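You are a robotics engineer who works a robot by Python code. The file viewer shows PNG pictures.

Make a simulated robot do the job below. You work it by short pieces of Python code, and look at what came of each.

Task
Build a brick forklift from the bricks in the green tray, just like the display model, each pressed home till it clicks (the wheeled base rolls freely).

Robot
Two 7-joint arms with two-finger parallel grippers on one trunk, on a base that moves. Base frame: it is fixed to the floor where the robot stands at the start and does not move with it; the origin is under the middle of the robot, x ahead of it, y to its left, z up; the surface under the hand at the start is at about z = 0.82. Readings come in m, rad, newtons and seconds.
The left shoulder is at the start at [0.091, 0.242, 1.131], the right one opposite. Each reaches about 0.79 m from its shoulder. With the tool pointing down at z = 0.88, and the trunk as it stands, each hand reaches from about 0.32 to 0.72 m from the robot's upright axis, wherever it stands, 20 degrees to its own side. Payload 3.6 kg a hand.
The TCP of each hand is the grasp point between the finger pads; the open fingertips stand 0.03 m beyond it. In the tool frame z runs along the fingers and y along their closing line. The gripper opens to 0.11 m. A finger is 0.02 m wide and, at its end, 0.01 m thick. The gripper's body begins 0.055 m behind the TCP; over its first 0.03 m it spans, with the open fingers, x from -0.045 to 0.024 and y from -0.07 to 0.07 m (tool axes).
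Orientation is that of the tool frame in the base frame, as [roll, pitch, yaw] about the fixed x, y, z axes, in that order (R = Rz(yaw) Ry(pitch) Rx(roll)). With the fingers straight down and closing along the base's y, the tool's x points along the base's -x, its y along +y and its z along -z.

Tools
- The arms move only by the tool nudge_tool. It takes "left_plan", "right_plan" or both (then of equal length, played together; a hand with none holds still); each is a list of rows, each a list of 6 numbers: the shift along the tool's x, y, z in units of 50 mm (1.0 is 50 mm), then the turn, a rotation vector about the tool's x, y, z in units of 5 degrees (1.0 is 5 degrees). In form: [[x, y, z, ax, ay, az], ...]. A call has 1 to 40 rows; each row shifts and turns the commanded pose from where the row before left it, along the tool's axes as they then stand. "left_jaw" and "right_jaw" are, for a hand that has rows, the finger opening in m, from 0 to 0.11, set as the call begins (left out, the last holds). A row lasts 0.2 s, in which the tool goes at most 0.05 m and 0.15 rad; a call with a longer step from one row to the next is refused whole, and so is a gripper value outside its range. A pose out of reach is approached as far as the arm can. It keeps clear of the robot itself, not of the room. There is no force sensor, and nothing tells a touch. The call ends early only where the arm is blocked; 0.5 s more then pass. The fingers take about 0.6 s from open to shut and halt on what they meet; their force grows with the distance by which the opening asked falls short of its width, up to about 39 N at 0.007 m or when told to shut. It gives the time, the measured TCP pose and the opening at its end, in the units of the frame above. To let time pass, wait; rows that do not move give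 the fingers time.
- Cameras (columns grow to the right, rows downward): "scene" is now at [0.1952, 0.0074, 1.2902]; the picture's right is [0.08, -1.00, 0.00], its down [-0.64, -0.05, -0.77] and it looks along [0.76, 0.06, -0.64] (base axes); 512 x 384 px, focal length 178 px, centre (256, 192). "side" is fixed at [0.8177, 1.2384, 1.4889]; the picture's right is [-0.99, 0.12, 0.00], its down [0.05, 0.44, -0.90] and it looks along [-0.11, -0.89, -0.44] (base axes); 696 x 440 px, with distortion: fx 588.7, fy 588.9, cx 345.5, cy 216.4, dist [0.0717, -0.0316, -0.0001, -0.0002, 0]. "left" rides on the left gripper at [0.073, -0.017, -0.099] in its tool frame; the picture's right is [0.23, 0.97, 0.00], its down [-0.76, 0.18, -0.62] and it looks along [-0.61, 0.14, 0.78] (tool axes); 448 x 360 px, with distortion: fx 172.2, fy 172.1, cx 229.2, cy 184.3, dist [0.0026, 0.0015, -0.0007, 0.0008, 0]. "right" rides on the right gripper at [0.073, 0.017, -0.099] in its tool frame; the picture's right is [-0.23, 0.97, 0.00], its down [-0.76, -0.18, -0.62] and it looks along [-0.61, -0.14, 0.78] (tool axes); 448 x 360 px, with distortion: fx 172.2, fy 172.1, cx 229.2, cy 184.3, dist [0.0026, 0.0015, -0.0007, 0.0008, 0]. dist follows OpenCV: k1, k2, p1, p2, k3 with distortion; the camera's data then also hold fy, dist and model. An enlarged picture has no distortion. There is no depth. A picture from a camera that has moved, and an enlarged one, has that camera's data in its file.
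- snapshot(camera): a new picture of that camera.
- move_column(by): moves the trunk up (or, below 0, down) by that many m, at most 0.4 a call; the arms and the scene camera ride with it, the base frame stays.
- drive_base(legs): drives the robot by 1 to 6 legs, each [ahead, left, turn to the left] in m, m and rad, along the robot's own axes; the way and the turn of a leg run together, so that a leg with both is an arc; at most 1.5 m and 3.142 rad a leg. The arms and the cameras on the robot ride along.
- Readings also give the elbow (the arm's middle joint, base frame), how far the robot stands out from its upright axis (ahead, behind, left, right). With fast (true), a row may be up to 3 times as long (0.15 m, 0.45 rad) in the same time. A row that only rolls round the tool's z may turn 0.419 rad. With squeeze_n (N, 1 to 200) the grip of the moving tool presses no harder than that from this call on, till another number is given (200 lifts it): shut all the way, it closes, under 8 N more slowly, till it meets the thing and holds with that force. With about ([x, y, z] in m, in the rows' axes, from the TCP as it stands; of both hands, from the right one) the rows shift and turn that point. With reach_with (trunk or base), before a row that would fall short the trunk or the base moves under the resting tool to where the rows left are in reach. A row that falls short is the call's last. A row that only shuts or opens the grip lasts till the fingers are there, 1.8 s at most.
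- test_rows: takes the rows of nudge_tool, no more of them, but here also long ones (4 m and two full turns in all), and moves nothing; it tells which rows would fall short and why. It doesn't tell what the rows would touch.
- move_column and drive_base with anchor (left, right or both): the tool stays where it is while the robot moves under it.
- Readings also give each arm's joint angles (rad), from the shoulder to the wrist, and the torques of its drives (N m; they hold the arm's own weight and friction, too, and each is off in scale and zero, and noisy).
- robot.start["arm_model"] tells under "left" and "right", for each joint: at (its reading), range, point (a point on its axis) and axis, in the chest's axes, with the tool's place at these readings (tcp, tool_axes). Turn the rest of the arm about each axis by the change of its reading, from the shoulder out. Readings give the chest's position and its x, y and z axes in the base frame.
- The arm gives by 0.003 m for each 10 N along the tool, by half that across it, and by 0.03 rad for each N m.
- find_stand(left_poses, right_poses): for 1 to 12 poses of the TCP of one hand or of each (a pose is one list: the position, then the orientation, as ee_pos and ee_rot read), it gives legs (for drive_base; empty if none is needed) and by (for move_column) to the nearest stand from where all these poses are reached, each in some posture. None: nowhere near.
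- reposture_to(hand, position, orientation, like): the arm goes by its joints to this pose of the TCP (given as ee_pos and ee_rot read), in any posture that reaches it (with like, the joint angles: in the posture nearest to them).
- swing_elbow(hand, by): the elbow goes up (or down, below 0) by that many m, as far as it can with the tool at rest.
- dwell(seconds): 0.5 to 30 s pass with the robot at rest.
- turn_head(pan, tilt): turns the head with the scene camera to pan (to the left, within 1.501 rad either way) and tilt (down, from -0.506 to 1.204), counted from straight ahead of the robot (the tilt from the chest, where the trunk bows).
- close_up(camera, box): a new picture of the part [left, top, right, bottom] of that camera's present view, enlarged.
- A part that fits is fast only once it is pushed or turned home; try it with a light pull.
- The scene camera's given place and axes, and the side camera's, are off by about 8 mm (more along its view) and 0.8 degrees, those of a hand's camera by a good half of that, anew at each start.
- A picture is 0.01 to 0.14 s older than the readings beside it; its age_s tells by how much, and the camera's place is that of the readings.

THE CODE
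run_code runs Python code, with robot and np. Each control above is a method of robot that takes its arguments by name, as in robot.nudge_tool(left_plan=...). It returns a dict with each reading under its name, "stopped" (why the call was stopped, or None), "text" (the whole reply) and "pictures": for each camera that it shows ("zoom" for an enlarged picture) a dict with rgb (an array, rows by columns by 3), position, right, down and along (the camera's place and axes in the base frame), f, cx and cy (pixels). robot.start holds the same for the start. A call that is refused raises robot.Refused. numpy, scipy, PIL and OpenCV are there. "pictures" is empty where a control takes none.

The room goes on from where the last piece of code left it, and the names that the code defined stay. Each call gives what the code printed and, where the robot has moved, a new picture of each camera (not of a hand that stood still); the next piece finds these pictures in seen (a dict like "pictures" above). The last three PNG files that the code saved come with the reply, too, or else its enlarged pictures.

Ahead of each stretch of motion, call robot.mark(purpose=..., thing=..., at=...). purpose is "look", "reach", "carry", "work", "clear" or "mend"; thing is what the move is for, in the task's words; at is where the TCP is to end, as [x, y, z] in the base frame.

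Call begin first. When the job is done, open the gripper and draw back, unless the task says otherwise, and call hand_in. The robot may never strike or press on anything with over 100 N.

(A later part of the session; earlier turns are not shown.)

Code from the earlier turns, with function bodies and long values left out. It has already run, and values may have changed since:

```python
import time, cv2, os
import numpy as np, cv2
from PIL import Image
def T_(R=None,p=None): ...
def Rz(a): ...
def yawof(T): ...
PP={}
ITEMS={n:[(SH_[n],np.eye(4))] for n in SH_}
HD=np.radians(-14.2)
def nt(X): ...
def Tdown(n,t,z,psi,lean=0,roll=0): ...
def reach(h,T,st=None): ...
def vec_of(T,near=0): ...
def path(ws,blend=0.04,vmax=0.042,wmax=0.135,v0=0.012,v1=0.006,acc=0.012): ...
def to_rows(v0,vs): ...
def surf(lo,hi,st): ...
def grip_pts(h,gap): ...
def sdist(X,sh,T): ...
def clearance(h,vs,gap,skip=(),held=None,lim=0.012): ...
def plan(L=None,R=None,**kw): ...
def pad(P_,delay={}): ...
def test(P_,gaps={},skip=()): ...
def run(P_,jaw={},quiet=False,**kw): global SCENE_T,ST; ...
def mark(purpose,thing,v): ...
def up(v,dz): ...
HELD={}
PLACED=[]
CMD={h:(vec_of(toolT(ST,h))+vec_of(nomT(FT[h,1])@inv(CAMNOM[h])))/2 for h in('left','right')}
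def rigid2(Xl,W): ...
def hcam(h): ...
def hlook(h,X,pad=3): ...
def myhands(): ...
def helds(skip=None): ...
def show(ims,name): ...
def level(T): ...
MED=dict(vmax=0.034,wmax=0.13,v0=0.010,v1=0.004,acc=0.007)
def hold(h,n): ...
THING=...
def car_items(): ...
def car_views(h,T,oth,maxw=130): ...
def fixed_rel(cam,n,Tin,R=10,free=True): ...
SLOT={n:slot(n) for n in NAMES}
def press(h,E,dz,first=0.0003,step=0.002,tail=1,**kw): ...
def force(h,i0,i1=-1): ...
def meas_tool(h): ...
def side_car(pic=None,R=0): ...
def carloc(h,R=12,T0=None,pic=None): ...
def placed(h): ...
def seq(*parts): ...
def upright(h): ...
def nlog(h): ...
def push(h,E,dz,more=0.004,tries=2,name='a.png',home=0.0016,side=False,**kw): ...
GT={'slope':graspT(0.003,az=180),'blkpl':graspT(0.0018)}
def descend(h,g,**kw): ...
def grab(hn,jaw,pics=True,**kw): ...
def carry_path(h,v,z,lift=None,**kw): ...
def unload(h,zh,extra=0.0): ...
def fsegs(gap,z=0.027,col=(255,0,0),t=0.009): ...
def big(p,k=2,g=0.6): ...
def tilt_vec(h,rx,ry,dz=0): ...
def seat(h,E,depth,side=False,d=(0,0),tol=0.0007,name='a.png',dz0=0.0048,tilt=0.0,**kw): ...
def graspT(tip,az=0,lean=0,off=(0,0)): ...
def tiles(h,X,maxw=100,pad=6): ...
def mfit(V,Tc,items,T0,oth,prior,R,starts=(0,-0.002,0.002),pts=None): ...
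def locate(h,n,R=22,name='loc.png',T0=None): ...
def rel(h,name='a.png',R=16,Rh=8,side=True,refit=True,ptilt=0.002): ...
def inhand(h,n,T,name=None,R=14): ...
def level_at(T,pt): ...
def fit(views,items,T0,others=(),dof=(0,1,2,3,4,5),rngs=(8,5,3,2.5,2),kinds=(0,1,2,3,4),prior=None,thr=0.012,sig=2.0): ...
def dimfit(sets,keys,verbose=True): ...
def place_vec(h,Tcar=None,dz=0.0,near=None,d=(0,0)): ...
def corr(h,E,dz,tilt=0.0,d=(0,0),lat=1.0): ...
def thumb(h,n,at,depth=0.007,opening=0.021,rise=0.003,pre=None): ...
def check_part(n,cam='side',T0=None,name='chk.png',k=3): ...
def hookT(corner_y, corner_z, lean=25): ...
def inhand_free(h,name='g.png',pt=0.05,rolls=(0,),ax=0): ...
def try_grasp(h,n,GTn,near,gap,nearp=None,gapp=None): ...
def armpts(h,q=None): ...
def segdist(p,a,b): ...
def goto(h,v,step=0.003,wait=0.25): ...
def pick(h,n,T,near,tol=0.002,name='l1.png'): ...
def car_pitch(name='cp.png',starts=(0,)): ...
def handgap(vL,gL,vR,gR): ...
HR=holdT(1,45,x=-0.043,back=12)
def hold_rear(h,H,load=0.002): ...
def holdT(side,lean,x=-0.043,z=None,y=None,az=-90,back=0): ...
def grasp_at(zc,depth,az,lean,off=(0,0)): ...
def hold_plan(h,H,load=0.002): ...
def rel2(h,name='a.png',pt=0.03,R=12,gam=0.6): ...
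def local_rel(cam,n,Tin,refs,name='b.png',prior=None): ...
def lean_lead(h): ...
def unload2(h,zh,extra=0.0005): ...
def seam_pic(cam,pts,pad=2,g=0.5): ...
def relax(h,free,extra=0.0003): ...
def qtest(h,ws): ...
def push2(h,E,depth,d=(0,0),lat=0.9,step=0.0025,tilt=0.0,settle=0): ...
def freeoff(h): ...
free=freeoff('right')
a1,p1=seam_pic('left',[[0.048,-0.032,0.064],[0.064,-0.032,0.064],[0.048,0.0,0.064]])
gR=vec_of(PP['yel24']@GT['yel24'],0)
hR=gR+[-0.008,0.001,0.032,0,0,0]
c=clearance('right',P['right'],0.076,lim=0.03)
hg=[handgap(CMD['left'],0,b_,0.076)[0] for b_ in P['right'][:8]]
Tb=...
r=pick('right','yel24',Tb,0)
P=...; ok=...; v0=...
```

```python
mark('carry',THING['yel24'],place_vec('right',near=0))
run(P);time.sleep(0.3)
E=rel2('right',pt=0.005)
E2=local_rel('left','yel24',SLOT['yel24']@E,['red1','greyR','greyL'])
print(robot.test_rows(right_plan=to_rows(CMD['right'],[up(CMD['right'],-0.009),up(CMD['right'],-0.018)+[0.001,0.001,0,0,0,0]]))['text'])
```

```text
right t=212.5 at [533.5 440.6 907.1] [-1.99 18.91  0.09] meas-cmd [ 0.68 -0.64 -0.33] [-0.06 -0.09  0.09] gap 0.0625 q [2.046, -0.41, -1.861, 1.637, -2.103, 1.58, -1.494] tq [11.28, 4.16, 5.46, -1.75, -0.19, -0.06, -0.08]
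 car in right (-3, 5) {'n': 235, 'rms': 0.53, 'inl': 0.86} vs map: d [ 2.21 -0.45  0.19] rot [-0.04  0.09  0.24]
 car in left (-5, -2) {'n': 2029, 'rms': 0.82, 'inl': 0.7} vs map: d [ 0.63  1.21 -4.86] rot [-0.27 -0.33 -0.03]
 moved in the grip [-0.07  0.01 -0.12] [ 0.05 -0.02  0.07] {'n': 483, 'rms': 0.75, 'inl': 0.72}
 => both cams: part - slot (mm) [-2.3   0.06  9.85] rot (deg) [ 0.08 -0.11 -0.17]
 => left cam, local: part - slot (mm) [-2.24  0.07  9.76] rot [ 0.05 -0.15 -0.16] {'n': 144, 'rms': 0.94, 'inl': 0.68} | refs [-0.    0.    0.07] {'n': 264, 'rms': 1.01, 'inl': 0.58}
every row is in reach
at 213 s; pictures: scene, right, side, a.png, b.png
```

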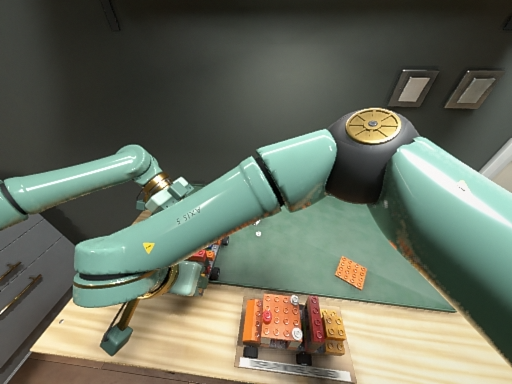

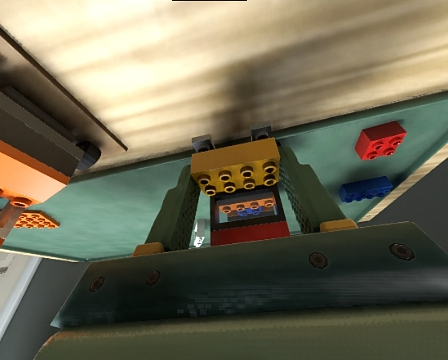

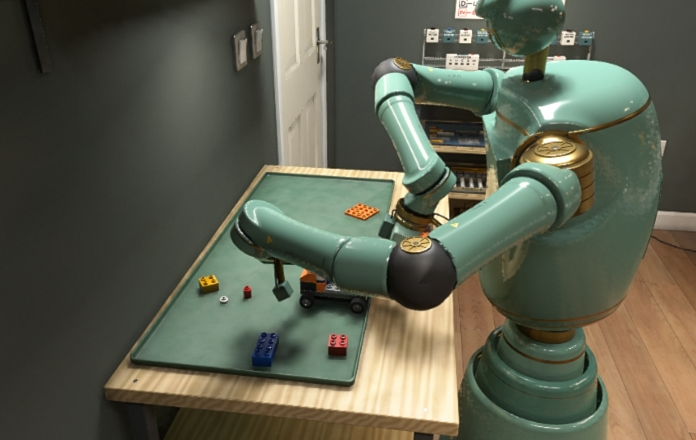

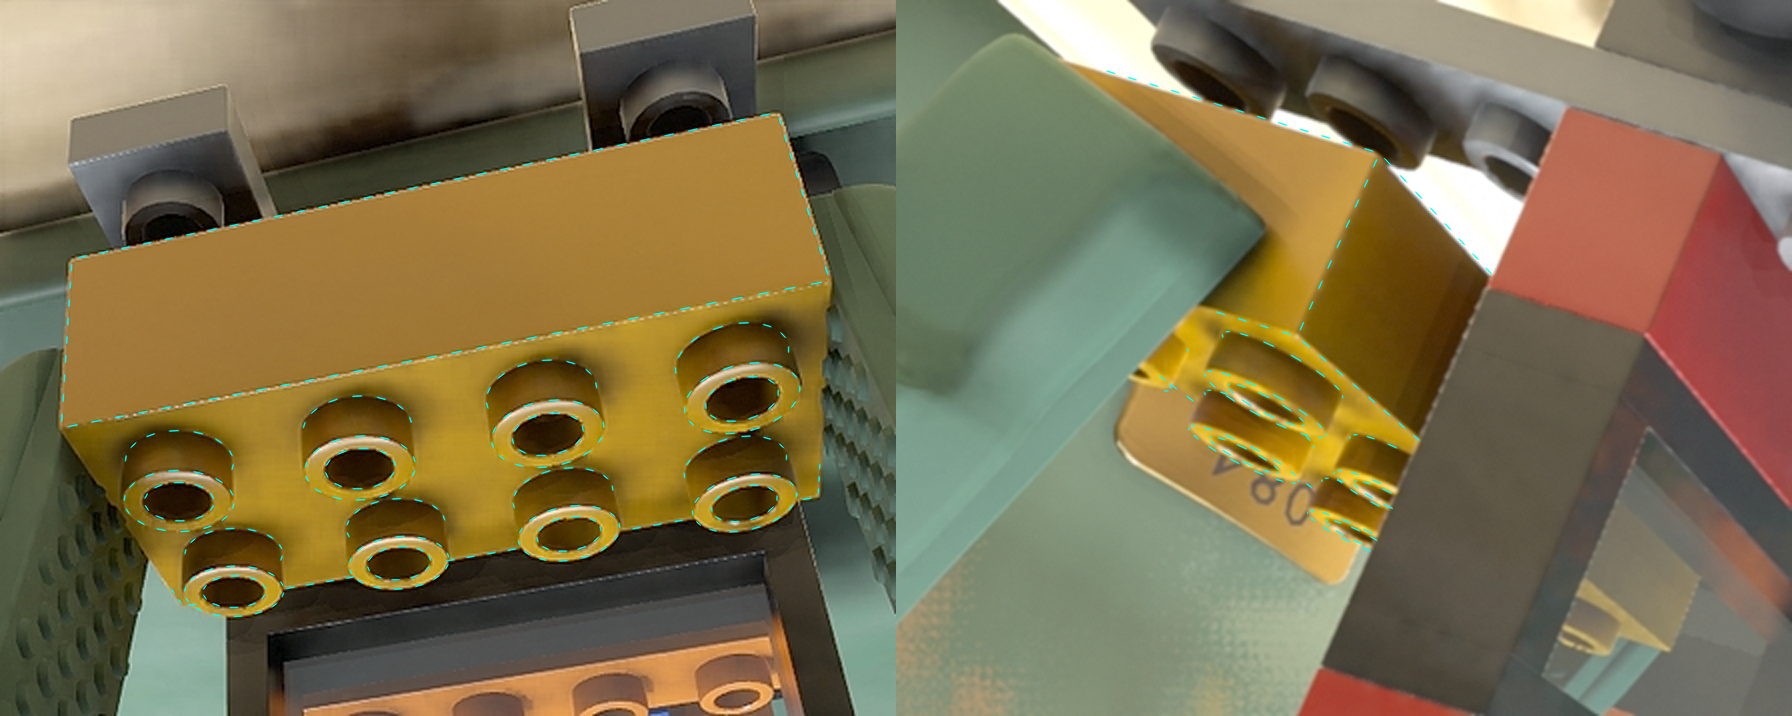

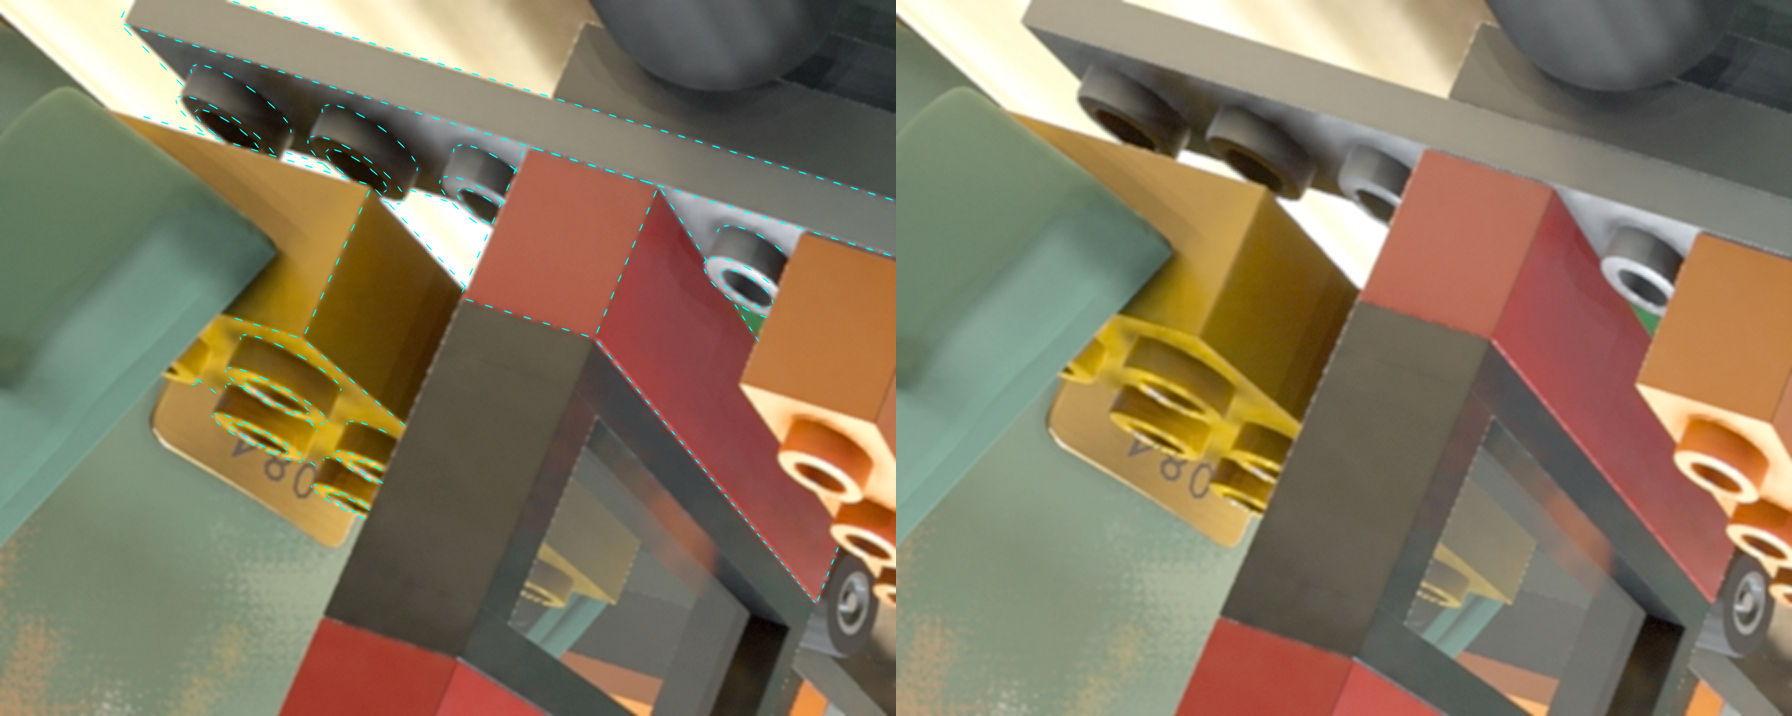

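```python
v=corr('right',E,0.005,lat=0.95);l=up(CMD['left'],-0.0015);l[:2]+=lean_lead('left')*0.0015
run({'right':[(CMD['right']+v)/2,v,v],'left':[(CMD['left']+l)/2,l,l]});time.sleep(0.25)
E=rel2('right',pt=0.005)
E2=local_rel('left','yel24',SLOT['yel24']@E,['red1','greyR','greyL'],name=None)
```

```text
right t=213.4 at [532.6 441.4 901.2] [-1.93 18.91  0.15] meas-cmd [ 1.94  0.05 -1.38] [-0.17 -0.09  0.15] gap 0.0625 q [2.004, -0.414, -1.869, 1.63, -2.138, 1.592, -1.494] tq [11.2, 3.39, 5.61, -1.67, -0.18, 0.01, -0.14]
left t=213.4 at [686.9 473.9 925.4] [-92.23  45.44  11.89] meas-cmd [0.21 2.59 5.79] [ 0.06  0.44 -0.11] gap 0.0 q [1.55, 0.916, -1.489, 1.557, 2.697, -1.538, -0.784] tq [10.17, 0.23, 3.86, 0.76, -0.54, -0.24, 0.09]
 car in right (-6, 6) {'n': 289, 'rms': 0.46, 'inl': 0.93} vs map: d [ 2.5  -0.84  2.24] rot [-0.22  0.35  0.51]
 car in left (-3, -1) {'n': 1995, 'rms': 0.81, 'inl': 0.7} vs map: d [ 0.83  1.63 -6.25] rot [-0.31 -0.38 -0.1 ]
 moved in the grip [ 0.34 -0.02  0.28] [-0.1   0.04  0.04] {'n': 501, 'rms': 0.62, 'inl': 0.8}
 => both cams: part - slot (mm) [-0.1  -0.1   3.66] rot (deg) [ 0.16 -0.33 -0.24]
 => left cam, local: part - slot (mm) [-0.21 -0.07  3.6 ] rot [ 0.08 -0.16 -0.2 ] {'n': 155, 'rms': 0.77, 'inl': 0.76} | refs [ 0.03 -0.03  0.09] {'n': 223, 'rms': 0.92, 'inl': 0.63}
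at 213 s; pictures: scene, right, side, a.png
```

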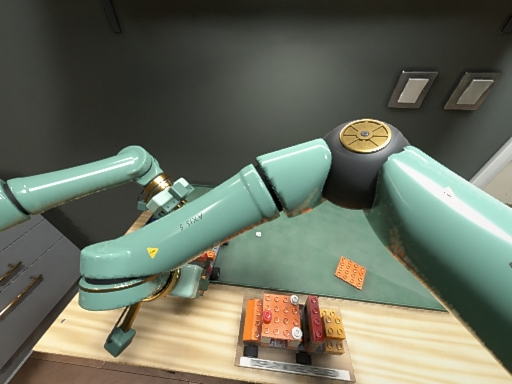

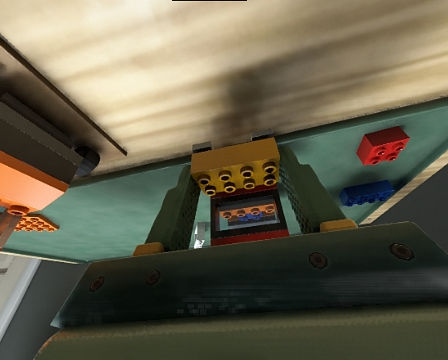

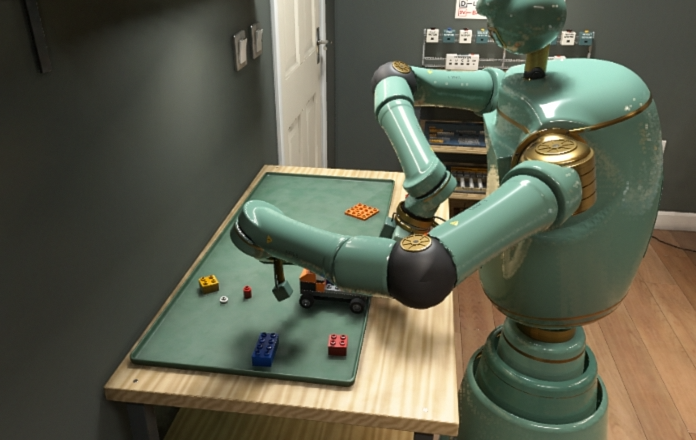

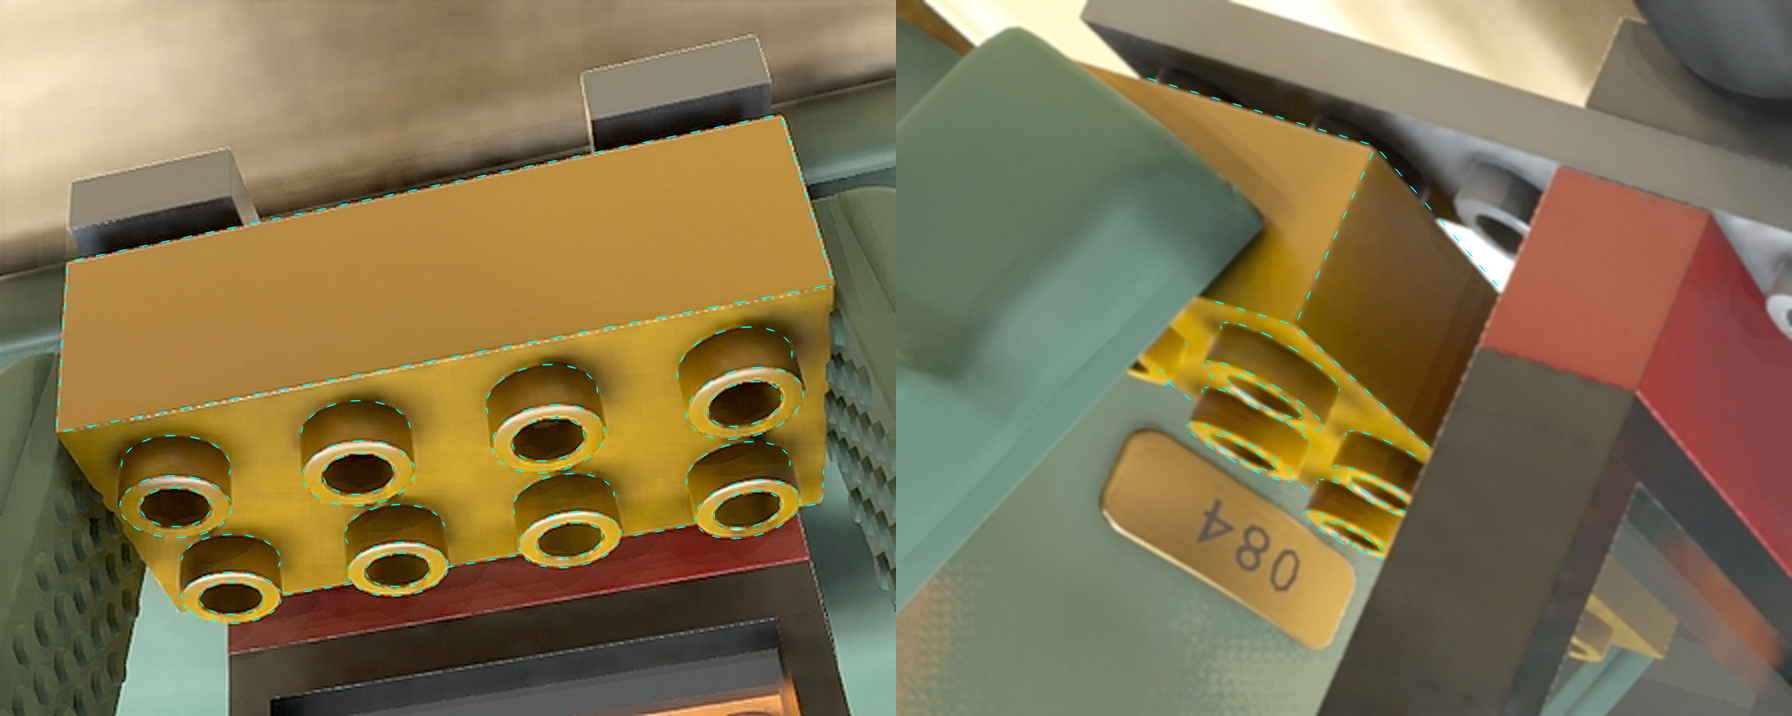

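```python
free=freeoff('right');print(free)
zh=push2('right',E,-0.0045,lat=0.7,step=0.002)
E=rel2('right',pt=0.005)
E2=local_rel('left','yel24',SLOT['yel24']@E,['red1','greyR','greyL'])
```

```text
[ 1.9350121   0.05262498 -1.38187066]
right t=215.1 at [532.2 440.4 897. ] [-1.76 19.02 -0.03] meas-cmd [ 0.92 -0.85  2.57] [-0.16  0.02 -0.03] gap 0.0625 q [1.984, -0.412, -1.871, 1.628, -2.164, 1.602, -1.497] tq [8.61, 3.18, 2.84, -1.23, -0.11, -0.3, -0.15]
force [-1.2  0.  10.4]
 car in right (-5, 4) {'n': 263, 'rms': 0.8, 'inl': 0.68} vs map: d [ 1.44 -0.24 -2.43] rot [-0.03  0.23  0.1 ]
 car in left (-3, -1) {'n': 1995, 'rms': 0.78, 'inl': 0.71} vs map: d [ 0.99  1.6  -6.11] rot [-0.19 -0.52 -0.23]
 moved in the grip [-0.53  0.05 -0.37] [ 0.1   0.07 -0.12] {'n': 501, 'rms': 0.71, 'inl': 0.75}
 => both cams: part - slot (mm) [-0.2   0.13 -0.39] rot (deg) [ 0.08 -0.14  0.22]
 => left cam, local: part - slot (mm) [-0.3   0.12 -0.5 ] rot [0.05 0.05 0.24] {'n': 157, 'rms': 0.75, 'inl': 0.74} | refs [-0.   -0.03  0.07] {'n': 209, 'rms': 0.83, 'inl': 0.73}
at 215 s; pictures: scene, right, side, a.png, b.png
```

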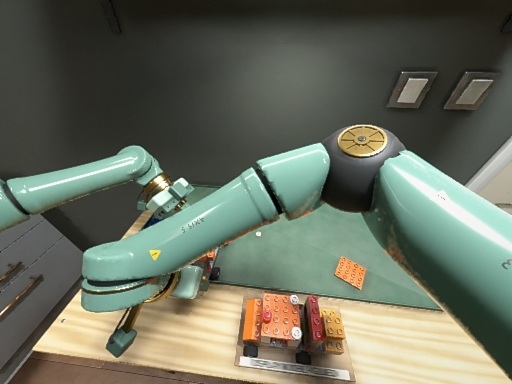

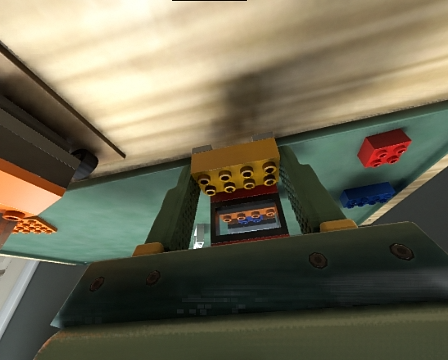

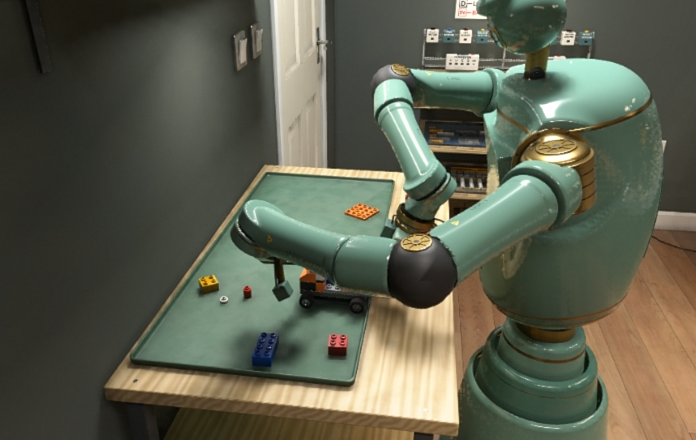

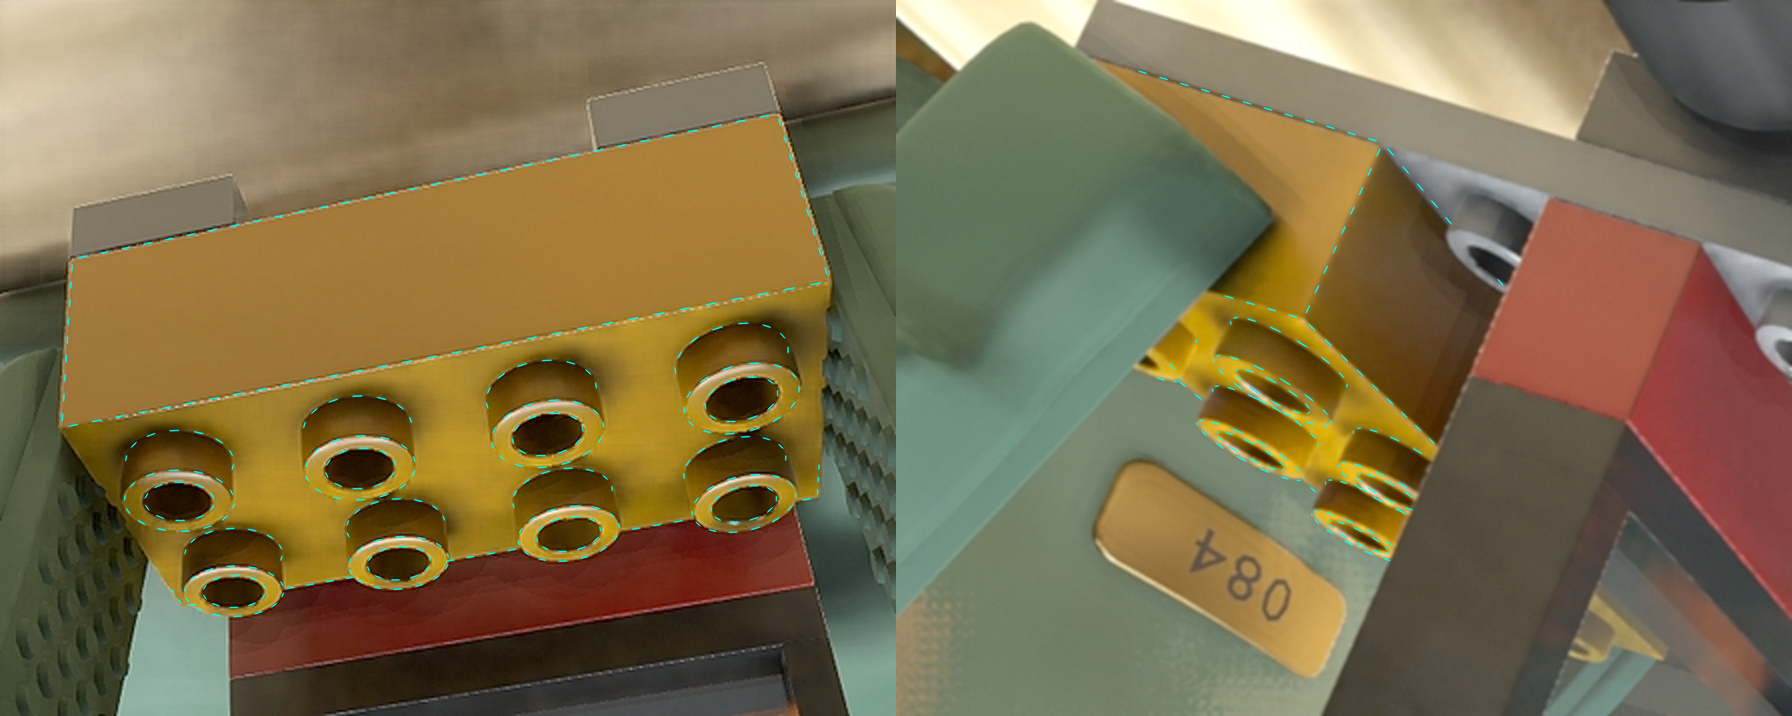

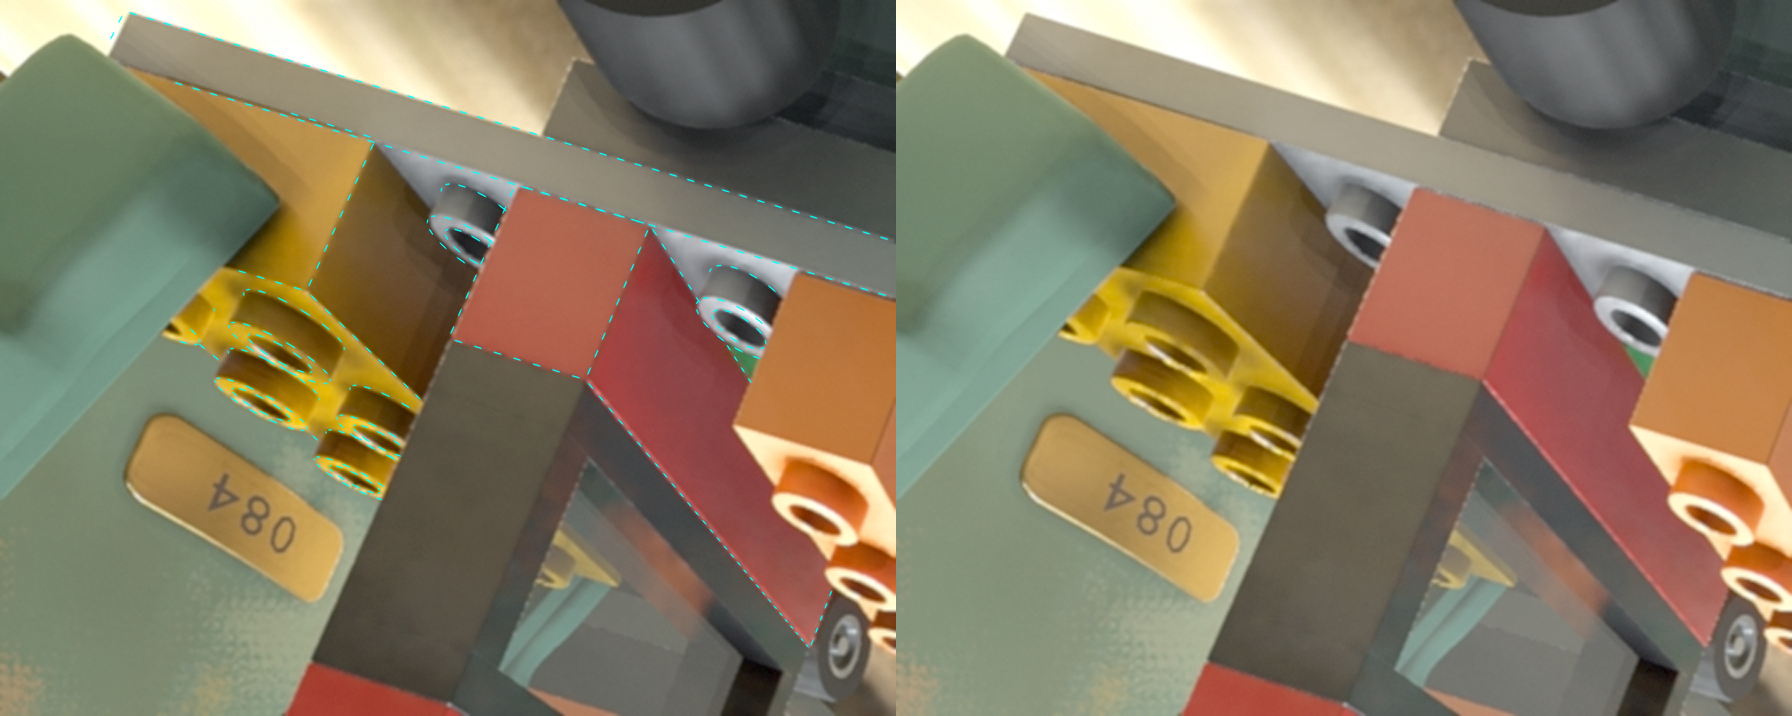

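```python
a1,p1=seam_pic('right',[[0.112,-0.032,0.0064],[0.112,0.032,0.0064]],pad=4)
Image.fromarray(cv2.resize(a1[220:500],None,fx=2,fy=2,interpolation=cv2.INTER_CUBIC)).save('c.png')
for n in ('yel22','ww2','wr1','wr2','redr','roof'): print(n,np.round(nt(PP[n][:3,3]),4),round(np.degrees(yawof(PP[n])-HD),1))
PLACED.append('yel24');ITEMS['base']=car_items()
hvR=vec_of(PP['base']@HR,-90)
for az,lean in ((0,15),(0,20),(-90,15),(-90,20),(-90,25),(90,20)):
    Gb=grasp_at(0.0135,0.0065,az,lean);g=vec_of(PP['yel22']@Gb,0);print('yel22',az,lean,np.round(g,4),reach('left',Tdown(*g)),clearance('left',[g],0.046,lim=0.035))
    for k in range(4):
        pv=vec_of(PP['base']@SLOT['yel22']@T_(Rz(k*np.pi/2),[0,0,0])@Gb,-45)
        if -100<pv[3]<10: print('   place',k,np.round(pv,4),reach('left',Tdown(*pv)),clearance('left',[pv],0.031,lim=0.035),handgap(pv,0.031,hvR,0))
PLACED.pop();ITEMS['base']=car_items()
```

```text
yel22 [0.894 0.441 0.824] -144.2
ww2 [0.79  0.305 0.824] 61.2
wr1 [0.725 0.302 0.824] 13.9
wr2 [0.851 0.481 0.824] 14.4
redr [0.81  0.458 0.824] 11.4
roof [0.629 0.051 0.824] 150.3
yel22 0 15 [ 0.8893  0.437   0.8611 35.7816 15.     -0.    ] err 0.000 q=[ 1.77  0.07 -2.09  0.63  2.14 -1.38  1.58] elbow z 1.12 {'wall': (27.8, 'body', 0.0), 'tray': (6.5, 'finger', 0.0), 'rim': (26.4, 'finger', 0.0), 'yel22': (7.3, 'finger', 0.0), 'wr2': (18.9, 'finger', 0.0)}
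   place 0 [ 0.5355  0.441   0.9188 -2.2879 15.     -0.    ] err 0.019 q=[ 1.95  0.8  -1.89  2.51  1.74 -1.67  2.22] elbow z 1.16 {'base': (2.4, 'finger', 0.0)} (90, 'body', 'body')
   place 3 [  0.5421   0.447    0.9188 -92.2879  15.      -0.    ] err 0.000 q=[ 1.78  1.04 -1.7   2.41  1.97 -1.46  0.15] elbow z 1.13 {'base': (2.8, 'finger', 0.0)} (75, 'body', 'body')
yel22 0 20 [ 0.8875  0.4357  0.8612 35.7816 20.     -0.    ] err 0.000 q=[ 1.78  0.11 -2.07  0.78  1.96 -1.35  1.72] elbow z 1.12 {'wall': (33.9, 'body', 0.0), 'tray': (6.5, 'finger', 0.0), 'rim': (26.5, 'finger', 0.0), 'yel22': (7.3, 'finger', 0.0), 'wr2': (18.9, 'finger', 0.0)}
   place 0 [ 0.5333  0.441   0.9188 -2.2879 20.     -0.    ] err 0.036 q=[ 1.88  0.8  -1.85  2.51  1.67 -1.76  2.29] elbow z 1.15 {'base': (2.4, 'finger', 0.0)} (97, 'body', 'body')
   place 3 [  0.5422   0.4492   0.9188 -92.2879  20.      -0.    ] err 0.000 q=[ 1.72  1.11 -1.66  2.41  1.97 -1.38  0.04] elbow z 1.12 {'base': (2.8, 'finger', 0.0)} (82, 'body', 'body')
yel22 -90 15 [  0.8908   0.4458   0.8611 -54.2184  15.      -0.    ] err 0.000 q=[ 1.67  0.2  -1.74  0.57  2.23 -1.38 -0.26] elbow z 1.10 {'wall': (14.9, 'body', 0.0), 'tray': (6.5, 'finger', 0.0), 'rim': (21.5, 'finger', 0.0), 'yel22': (7.3, 'finger', 0.0)}
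   place 0 [  0.5421   0.447    0.9188 -92.2879  15.      -0.    ] err 0.000 q=[ 1.78  1.04 -1.7   2.41  1.97 -1.46  0.15] elbow z 1.13 {'base': (2.8, 'finger', 0.0)} (75, 'body', 'body')
   place 1 [ 0.5355  0.441   0.9188 -2.2879 15.     -0.    ] err 0.019 q=[ 1.95  0.8  -1.89  2.51  1.74 -1.67  2.22] elbow z 1.16 {'base': (2.4, 'finger', 0.0)} (90, 'body', 'body')
yel22 -90 20 [  0.8894   0.4476   0.8612 -54.2184  20.       0.    ] err 0.000 q=[ 1.66  0.3  -1.72  0.72  2.2  -1.27 -0.26] elbow z 1.09 {'wall': (19.4, 'body', 0.0), 'tray': (6.5, 'finger', 0.0), 'rim': (21.6, 'finger', 0.0), 'yel22': (7.3, 'finger', 0.0)}
   place 0 [  0.5422   0.4492   0.9188 -92.2879  20.      -0.    ] err 0.000 q=[ 1.72  1.11 -1.66  2.41  1.97 -1.38  0.04] elbow z 1.12 {'base': (2.8, 'finger', 0.0)} (82, 'body', 'body')
   place 1 [ 0.5333  0.441   0.9188 -2.2879 20.     -0.    ] err 0.036 q=[ 1.88  0.8  -1.85  2.51  1.67 -1.76  2.29] elbow z 1.15 {'base': (2.4, 'finger', 0.0)} (97, 'body', 'body')
yel22 -90 25 [  0.8881   0.4495   0.861  -54.2184  25.       0.    ] err 0.000 q=[ 1.64  0.38 -1.69  0.83  2.17 -1.17 -0.29] elbow z 1.09 {'wall': (23.8, 'body', 0.0), 'tray': (6.5, 'finger', 0.0), 'rim': (21.8, 'finger', 0.0), 'yel22': (7.3, 'finger', 0.0)}
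   place 0 [  0.5423   0.4516   0.9186 -92.2879  25.      -0.    ] err 0.000 q=[ 1.66  1.17 -1.62  2.4   1.98 -1.3  -0.08] elbow z 1.11 {'base': (2.8, 'finger', 0.0)} (88, 'body', 'body')
   place 1 [ 0.531   0.4411  0.9186 -2.2879 25.     -0.    ] err 0.052 q=[ 1.82  0.78 -1.83  2.51  1.6  -1.84  2.37] elbow z 1.14 {'base': (2.4, 'finger', 0.0)} (105, 'body', 'body')
yel22 90 20 [  0.8994   0.4338   0.8612 125.7816  20.      -0.    ] err 0.067 q=[ 1.56 -0.08 -1.12  0.33  1.57 -2.11 -3.  ] elbow z 1.08 {'wall': (-47.9, 'camera', 0.0), 'tray': (6.5, 'finger', 0.0), 'rim': (19.1, 'finger', 0.0), 'yel22': (7.3, 'finger', 0.0)}
   place 2 [  0.5422   0.4492   0.9188 -92.2879  20.      -0.    ] err 0.000 q=[ 1.72  1.11 -1.66  2.41  1.97 -1.38  0.04] elbow z 1.12 {'base': (2.8, 'finger', 0.0)} (82, 'body', 'body')
   place 3 [ 0.5333  0.441   0.9188 -2.2879 20.     -0.    ] err 0.036 q=[ 1.88  0.8  -1.85  2.51  1.67 -1.76  2.29] elbow z 1.15 {'base': (2.4, 'finger', 0.0)} (97, 'body', 'body')
at 215 s; pictures: c.png
```

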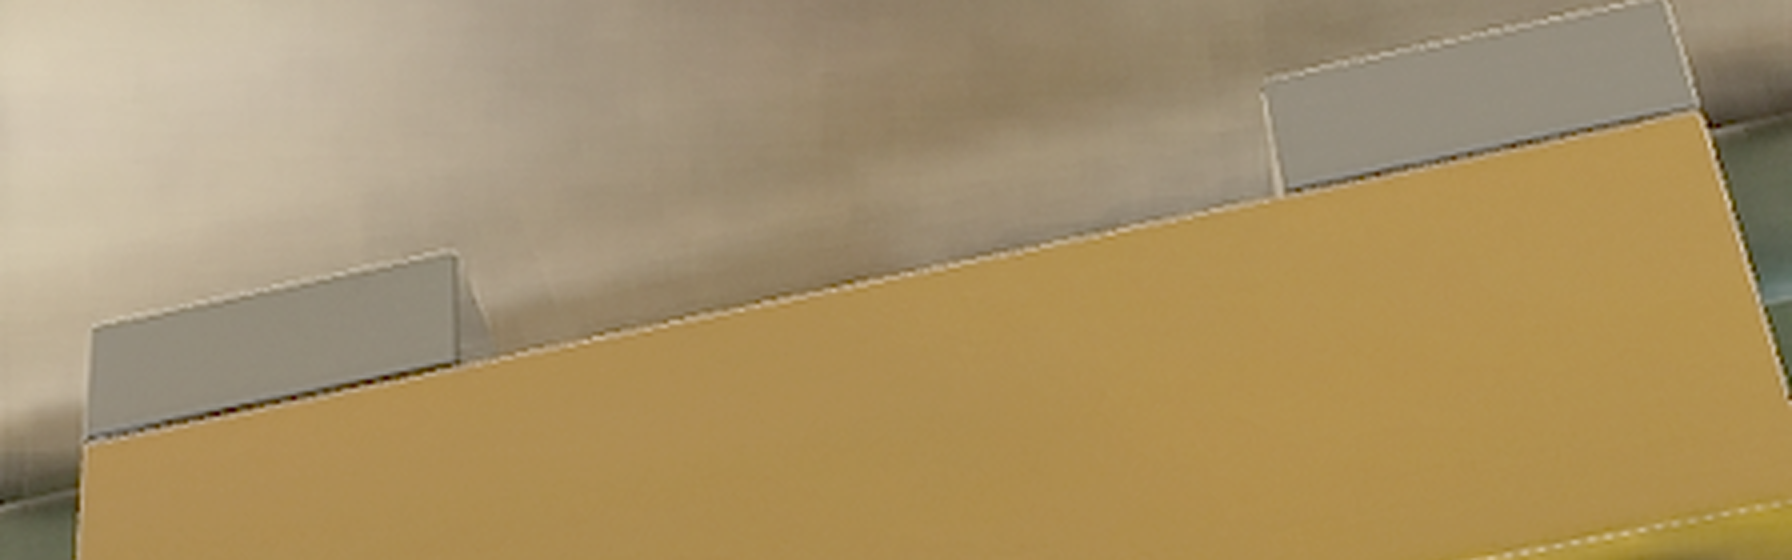

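```python
relax('right',free);placed('right')
for az,lean in ((180,-35),(180,-40),(180,-45)):
    Gb=grasp_at(0.0125,0.003,az,lean);g=vec_of(PP['yel22']@Gb,-140);print('yel22',az,lean,np.round(g,4),reach('right',Tdown(*g)),clearance('right',[g],0.046,lim=0.035),handgap(CMD['left'],0,g,0.046),handgap(CMD['left'],0,g+[-0.01,-0.008,0.032,0,0,0],0.046))
    for k in range(4):
        pv=vec_of(PP['base']@SLOT['yel22']@T_(Rz(k*np.pi/2),[0,0,0])@Gb,-90)
        if -100<pv[3]<-80: print('   place',k,np.round(pv,4),reach('right',Tdown(*pv)),clearance('right',[pv],0.031,lim=0.035),handgap(CMD['left'],0,pv,0.031))
```

```text
yel22 180 -35 [   0.8832    0.4326    0.8564 -144.2184  -35.       -0.    ] err 0.018 q=[ 1.53 -0.4  -1.55  0.33 -2.1   0.9  -0.04] elbow z 1.07 {'tray': (3.0, 'finger', 0.0), 'rim': (26.2, 'finger', 0.0), 'yel22': (7.3, 'finger', 0.0), 'wr2': (18.9, 'finger', 0.0)} (57, 'body', 'body') (53, 'body', 'body')
   place 1 [  0.5413   0.4269   0.914  -92.2879 -35.       0.    ] err 0.000 q=[ 1.39  0.09 -1.45  1.95 -2.48  1.41 -0.1 ] elbow z 1.02 {'base': (2.8, 'finger', 0.0)} (99, 'body', 'body')
yel22 180 -40 [   0.8816    0.4315    0.8555 -144.2184  -40.        0.    ] err 0.007 q=[ 1.51 -0.4  -1.57  0.31 -2.07  0.79 -0.01] elbow z 1.06 {'tray': (3.0, 'finger', 0.0), 'rim': (26.6, 'finger', 0.0), 'yel22': (7.3, 'finger', 0.0), 'redr': (33.3, 'finger', 0.0), 'wr2': (18.9, 'finger', 0.0)} (57, 'body', 'body') (53, 'body', 'body')
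   place 1 [  0.5412   0.4249   0.9132 -92.2879 -40.       0.    ] err 0.000 q=[ 1.32  0.14 -1.43  1.99 -2.52  1.34 -0.09] elbow z 1.00 {'base': (2.8, 'finger', 0.0)} (102, 'finger', 'finger')
yel22 180 -45 [   0.8801    0.4303    0.8544 -144.2184  -45.        0.    ] err 0.000 q=[ 1.39 -0.34 -1.19  0.46 -2.57  0.8   0.05] elbow z 1.04 {'tray': (3.0, 'finger', 0.0), 'rim': (27.1, 'finger', 0.0), 'yel22': (7.3, 'finger', 0.0), 'redr': (30.7, 'finger', 0.0), 'wr2': (18.8, 'finger', 0.0)} (56, 'body', 'body') (53, 'body', 'body')
   place 1 [  0.5411   0.423    0.9121 -92.2879 -45.       0.    ] err 0.000 q=[ 1.25  0.18 -1.4   2.02 -2.55  1.26 -0.1 ] elbow z 0.98 {'base': (2.8, 'finger', 0.0)} (102, 'finger', 'finger')
at 216 s; pictures: scene, side
```

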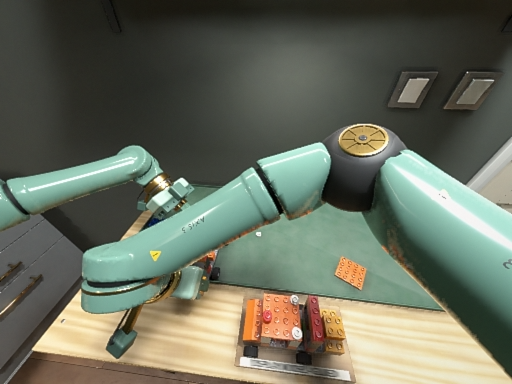

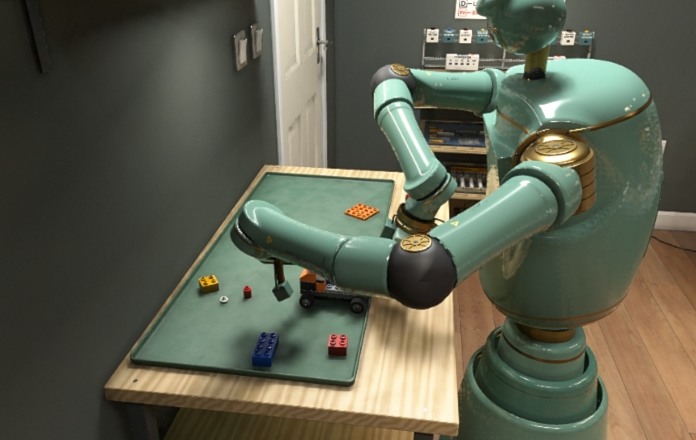

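```python
print(np.round(GT['ww1'],4))
GT['ww2']=graspT(0.012,180,0);gR=vec_of(PP['ww2']@GT['ww2'],-120);print(np.round(gR,4),reach('right',Tdown(*gR)),clearance('right',[gR],0.076,lim=0.03),handgap(CMD['left'],0,gR,0.076))
for k in (0,1):
    pv=vec_of(PP['base']@SLOT['ww2']@T_(Rz(k*np.pi),[0,0,0])@GT['ww2'],-90);print(' place',k,np.round(pv,4),reach('right',Tdown(*pv)),clearance('right',[pv],0.076,lim=0.03),handgap(CMD['left'],0,pv,0.076),handgap(CMD['left'],0,up(pv,0.03),0.076))
for az in (0,180):
    Gr=graspT(0.0022,az,0);g=vec_of(PP['roof']@Gr,-120);print('roof',az,np.round(g,4),reach('right',Tdown(*g)),clearance('right',[g],0.076,lim=0.03))
    pv=vec_of(PP['base']@SLOT['roof']@Gr,-90);print(' place',np.round(pv,4),reach('right',Tdown(*pv)),clearance('right',[pv],0.076,lim=0.03),handgap(CMD['left'],0,pv,0.076),handgap(CMD['left'],0,up(pv,0.03),0.076))
```

```text
[[-0.     -1.     -0.      0.    ]
 [-0.9781  0.     -0.2079  0.0071]
 [ 0.2079  0.     -0.9781  0.0535]
 [ 0.      0.      0.      1.    ]]
[   0.7898    0.3051    0.8652 -298.8358   -0.       -0.    ] err 0.130 q=[ 2.08 -0.01 -2.31  1.27 -1.52  1.   -3.  ] elbow z 1.18 {'tray': (12.0, 'finger', 0.0), 'ww2': (6.3, 'finger', 0.0), 'wr1': (18.9, 'finger', 0.0)} (108, 'finger', 'body')
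 place 0 [   0.6138    0.4378    0.9228 -182.2879   -0.       -0.    ] err 0.106 q=[ 2.56 -0.4  -2.51  1.41 -2.86 -0.93 -2.04] elbow z 1.31 {'base': (12.3, 'finger', 0.0)} (7, 'body', 'body') (20, 'body', 'finger')
 place 1 [ 0.6138  0.4378  0.9228 -2.2879 -0.     -0.    ] err 0.000 q=[ 1.9  -0.3  -1.79  1.24 -1.85  1.64 -2.06] elbow z 1.16 {'base': (12.3, 'finger', 0.0)} (7, 'body', 'body') (20, 'body', 'finger')
roof 0 [  0.6292   0.0514   0.8554 -29.749   -0.      -0.    ] err 0.000 q=[ 1.98  0.86 -2.13  2.09 -2.04  1.37 -1.78] elbow z 1.16 {'tray': (2.2, 'finger', 0.0), 'rim': (28.3, 'finger', 0.0), 'roof': (6.3, 'finger', 0.0)}
 place [ 0.6378  0.4369  0.9514 -2.2879 -0.     -0.    ] err 0.000 q=[ 1.96 -0.31 -1.78  1.14 -1.81  1.69 -2.18] elbow z 1.18 {'base': (9.5, 'finger', 0.0)} (13, 'body', 'finger') (13, 'body', 'finger')
roof 180 [ 6.29200e-01  5.14000e-02  8.55400e-01 -2.09749e+02 -0.00000e+00
 -0.00000e+00] err 0.218 q=[ 2.72 -0.16 -2.57  2.42 -2.36  0.14 -3.  ] elbow z 1.34 {'tray': (2.2, 'finger', 0.0), 'rim': (28.3, 'finger', 0.0), 'roof': (6.3, 'finger', 0.0)}
 place [   0.6378    0.4369    0.9514 -182.2879   -0.       -0.    ] err 0.093 q=[ 2.55 -0.4  -2.52  1.3  -2.86 -1.07 -1.99] elbow z 1.31 {'base': (9.5, 'finger', 0.0)} (13, 'body', 'finger') (13, 'body', 'finger')
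at 216 s; pictures: none, as the robot has not moved
```

```python
GT['ww2']=graspT(0.012,0,0);gR=vec_of(PP['ww2']@GT['ww2'],-120);hR=up(gR,0.04)
SLOT['ww2']=T_(Rz(np.pi),SLOT['ww2'][:3,3])
GT['yel22']=grasp_at(0.0125,0.004,-90,25);gL=vec_of(PP['yel22']@GT['yel22'],-54);hL=gL+[-0.006,0.008,0.034,0,0,0]
v0=CMD['right'].copy();l0=CMD['left'].copy()
r1=v0+[-0.008,0,0.045,0,0,0];l1=l0+[0.005,0.014,0.034,0,0,0]
P1=pad({'right':[v0]+path([v0,v0+[-0.001,0,0.003,0,0,0],r1],**MED,blend=0.003),'left':path([l0,l0+[0,0.002,0.009,0,0,0],l1],**MED,blend=0.005)},{'left':1})
print(clearance('left',P1['left'][2:],0.0,lim=0.02),clearance('right',P1['right'],0.076,lim=0.02))
PR=path([r1,np.array([0.535,0.425,1.0,-8,16,0]),np.array([0.66,0.30,1.0,-60,6,0]),hR+[-0.01,0,0.045,4,0,0],hR],**MED,blend=0.03)
PL=path([l1,np.array([0.78,0.50,0.965,-75,35,6]),hL+[-0.015,0.015,0.03,0,0,0],hL],**MED,blend=0.03)
P=pad({'left':PL,'right':PR})
ok=test({h:P1[h]+P[h] for h in P},{'right':0.076,'left':0.046})
for h in P: print(h,clearance(h,P[h],{'right':0.076,'left':0.046}[h],lim=0.03))
print([handgap(a_,0.046,b_,0.076)[0] for a_,b_ in zip(P['left'],P['right'])],handgap(gL,0.046,gR,0.076))
```

```text
{'base': (3.1, 'finger', 0.0)} {'base': (5.4, 'finger', 1.0)}
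rows 26 every row is in reach
 clear left {'base': (-5.2, 'finger', 0.0)}
 clear right {'base': (5.4, 'finger', 1.0)}
left {'base': (15.5, 'finger', 0.0), 'yel22': (19.2, 'finger', 10.0), 'wall': (29.4, 'body', 10.0)}
right {'base': (26.1, 'finger', 1.5), 'ww2': (13.3, 'finger', 20.0)}
[120, 130, 137, 142, 146, 149, 152, 156, 160, 154, 144, 123, 104, 90, 84, 79, 70, 63, 59, 56, 54] (43, 'body', 'camera')
at 216 s; pictures: scene, side
```

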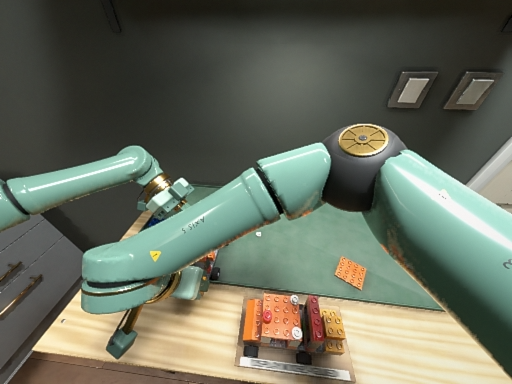

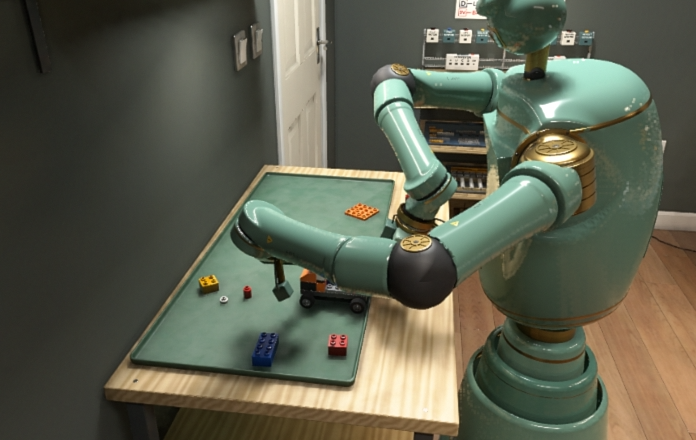

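```python
mark('clear',THING['yel24'],r1)
run(P1,{'right':0.076},quiet=True)
mark('reach',THING['ww2'],gR)
run(P,{'left':0.046});time.sleep(0.3)
side_car();check_part('yel24','side')
Tw=locate('right','ww2',name='l1.png');Ty=locate('left','yel22',name='l2.png')
```

```text
left t=223.0 at [881.8 457.3 892.6] [-54.25  25.04  -0.15] meas-cmd [-0.73  0.34  0.13] [-0.03  0.04 -0.15] gap 0.0454 q [1.703, 0.452, -1.674, 0.96, 2.152, -1.222, -0.195] tq [18.42, -0.34, 5.69, -0.53, 0.06, 0.25, 0.09]
right t=223.0 at [791.8 304.1 903.5] [-119.22   -0.      0.15] meas-cmd [ 2.04 -1.02 -1.68] [-0.38 -0.    0.15] gap 0.0767 q [1.777, -0.087, -1.745, 0.826, -1.981, 1.74, -0.674] tq [17.68, 0.46, 4.33, -1.23, 0.11, 0.01, -0.14]
 car by side cam: moved [0.66 0.47] 0.44 {'n': 2577, 'rms': 0.74, 'inl': 0.72} at [0.637 0.436 0.856]
 yel24 in side cam: proud by -0.06 mm, tilt [ 0.07 -0.05] {'n': 402, 'rms': 0.54, 'inl': 0.86}
right ww2 shift (-17, 10) {'n': 238, 'rms': 0.54, 'inl': 0.75} d(n,t,z) [-2.68  1.5   2.02] rot [-0.01  0.01  0.14] | finger tip in its frame [-4.000e-02 -3.090e+00  4.998e+01]
left yel22 shift (-4, -3) {'n': 221, 'rms': 0.61, 'inl': 0.75} d(n,t,z) [-0.28 -0.56 -0.72] rot [ 0.  -0.  -0.1] | finger tip in its frame [-0.35 -8.2  42.73]
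at 223 s; pictures: scene, right, left, side, chk.png, l1.png, l2.png
```

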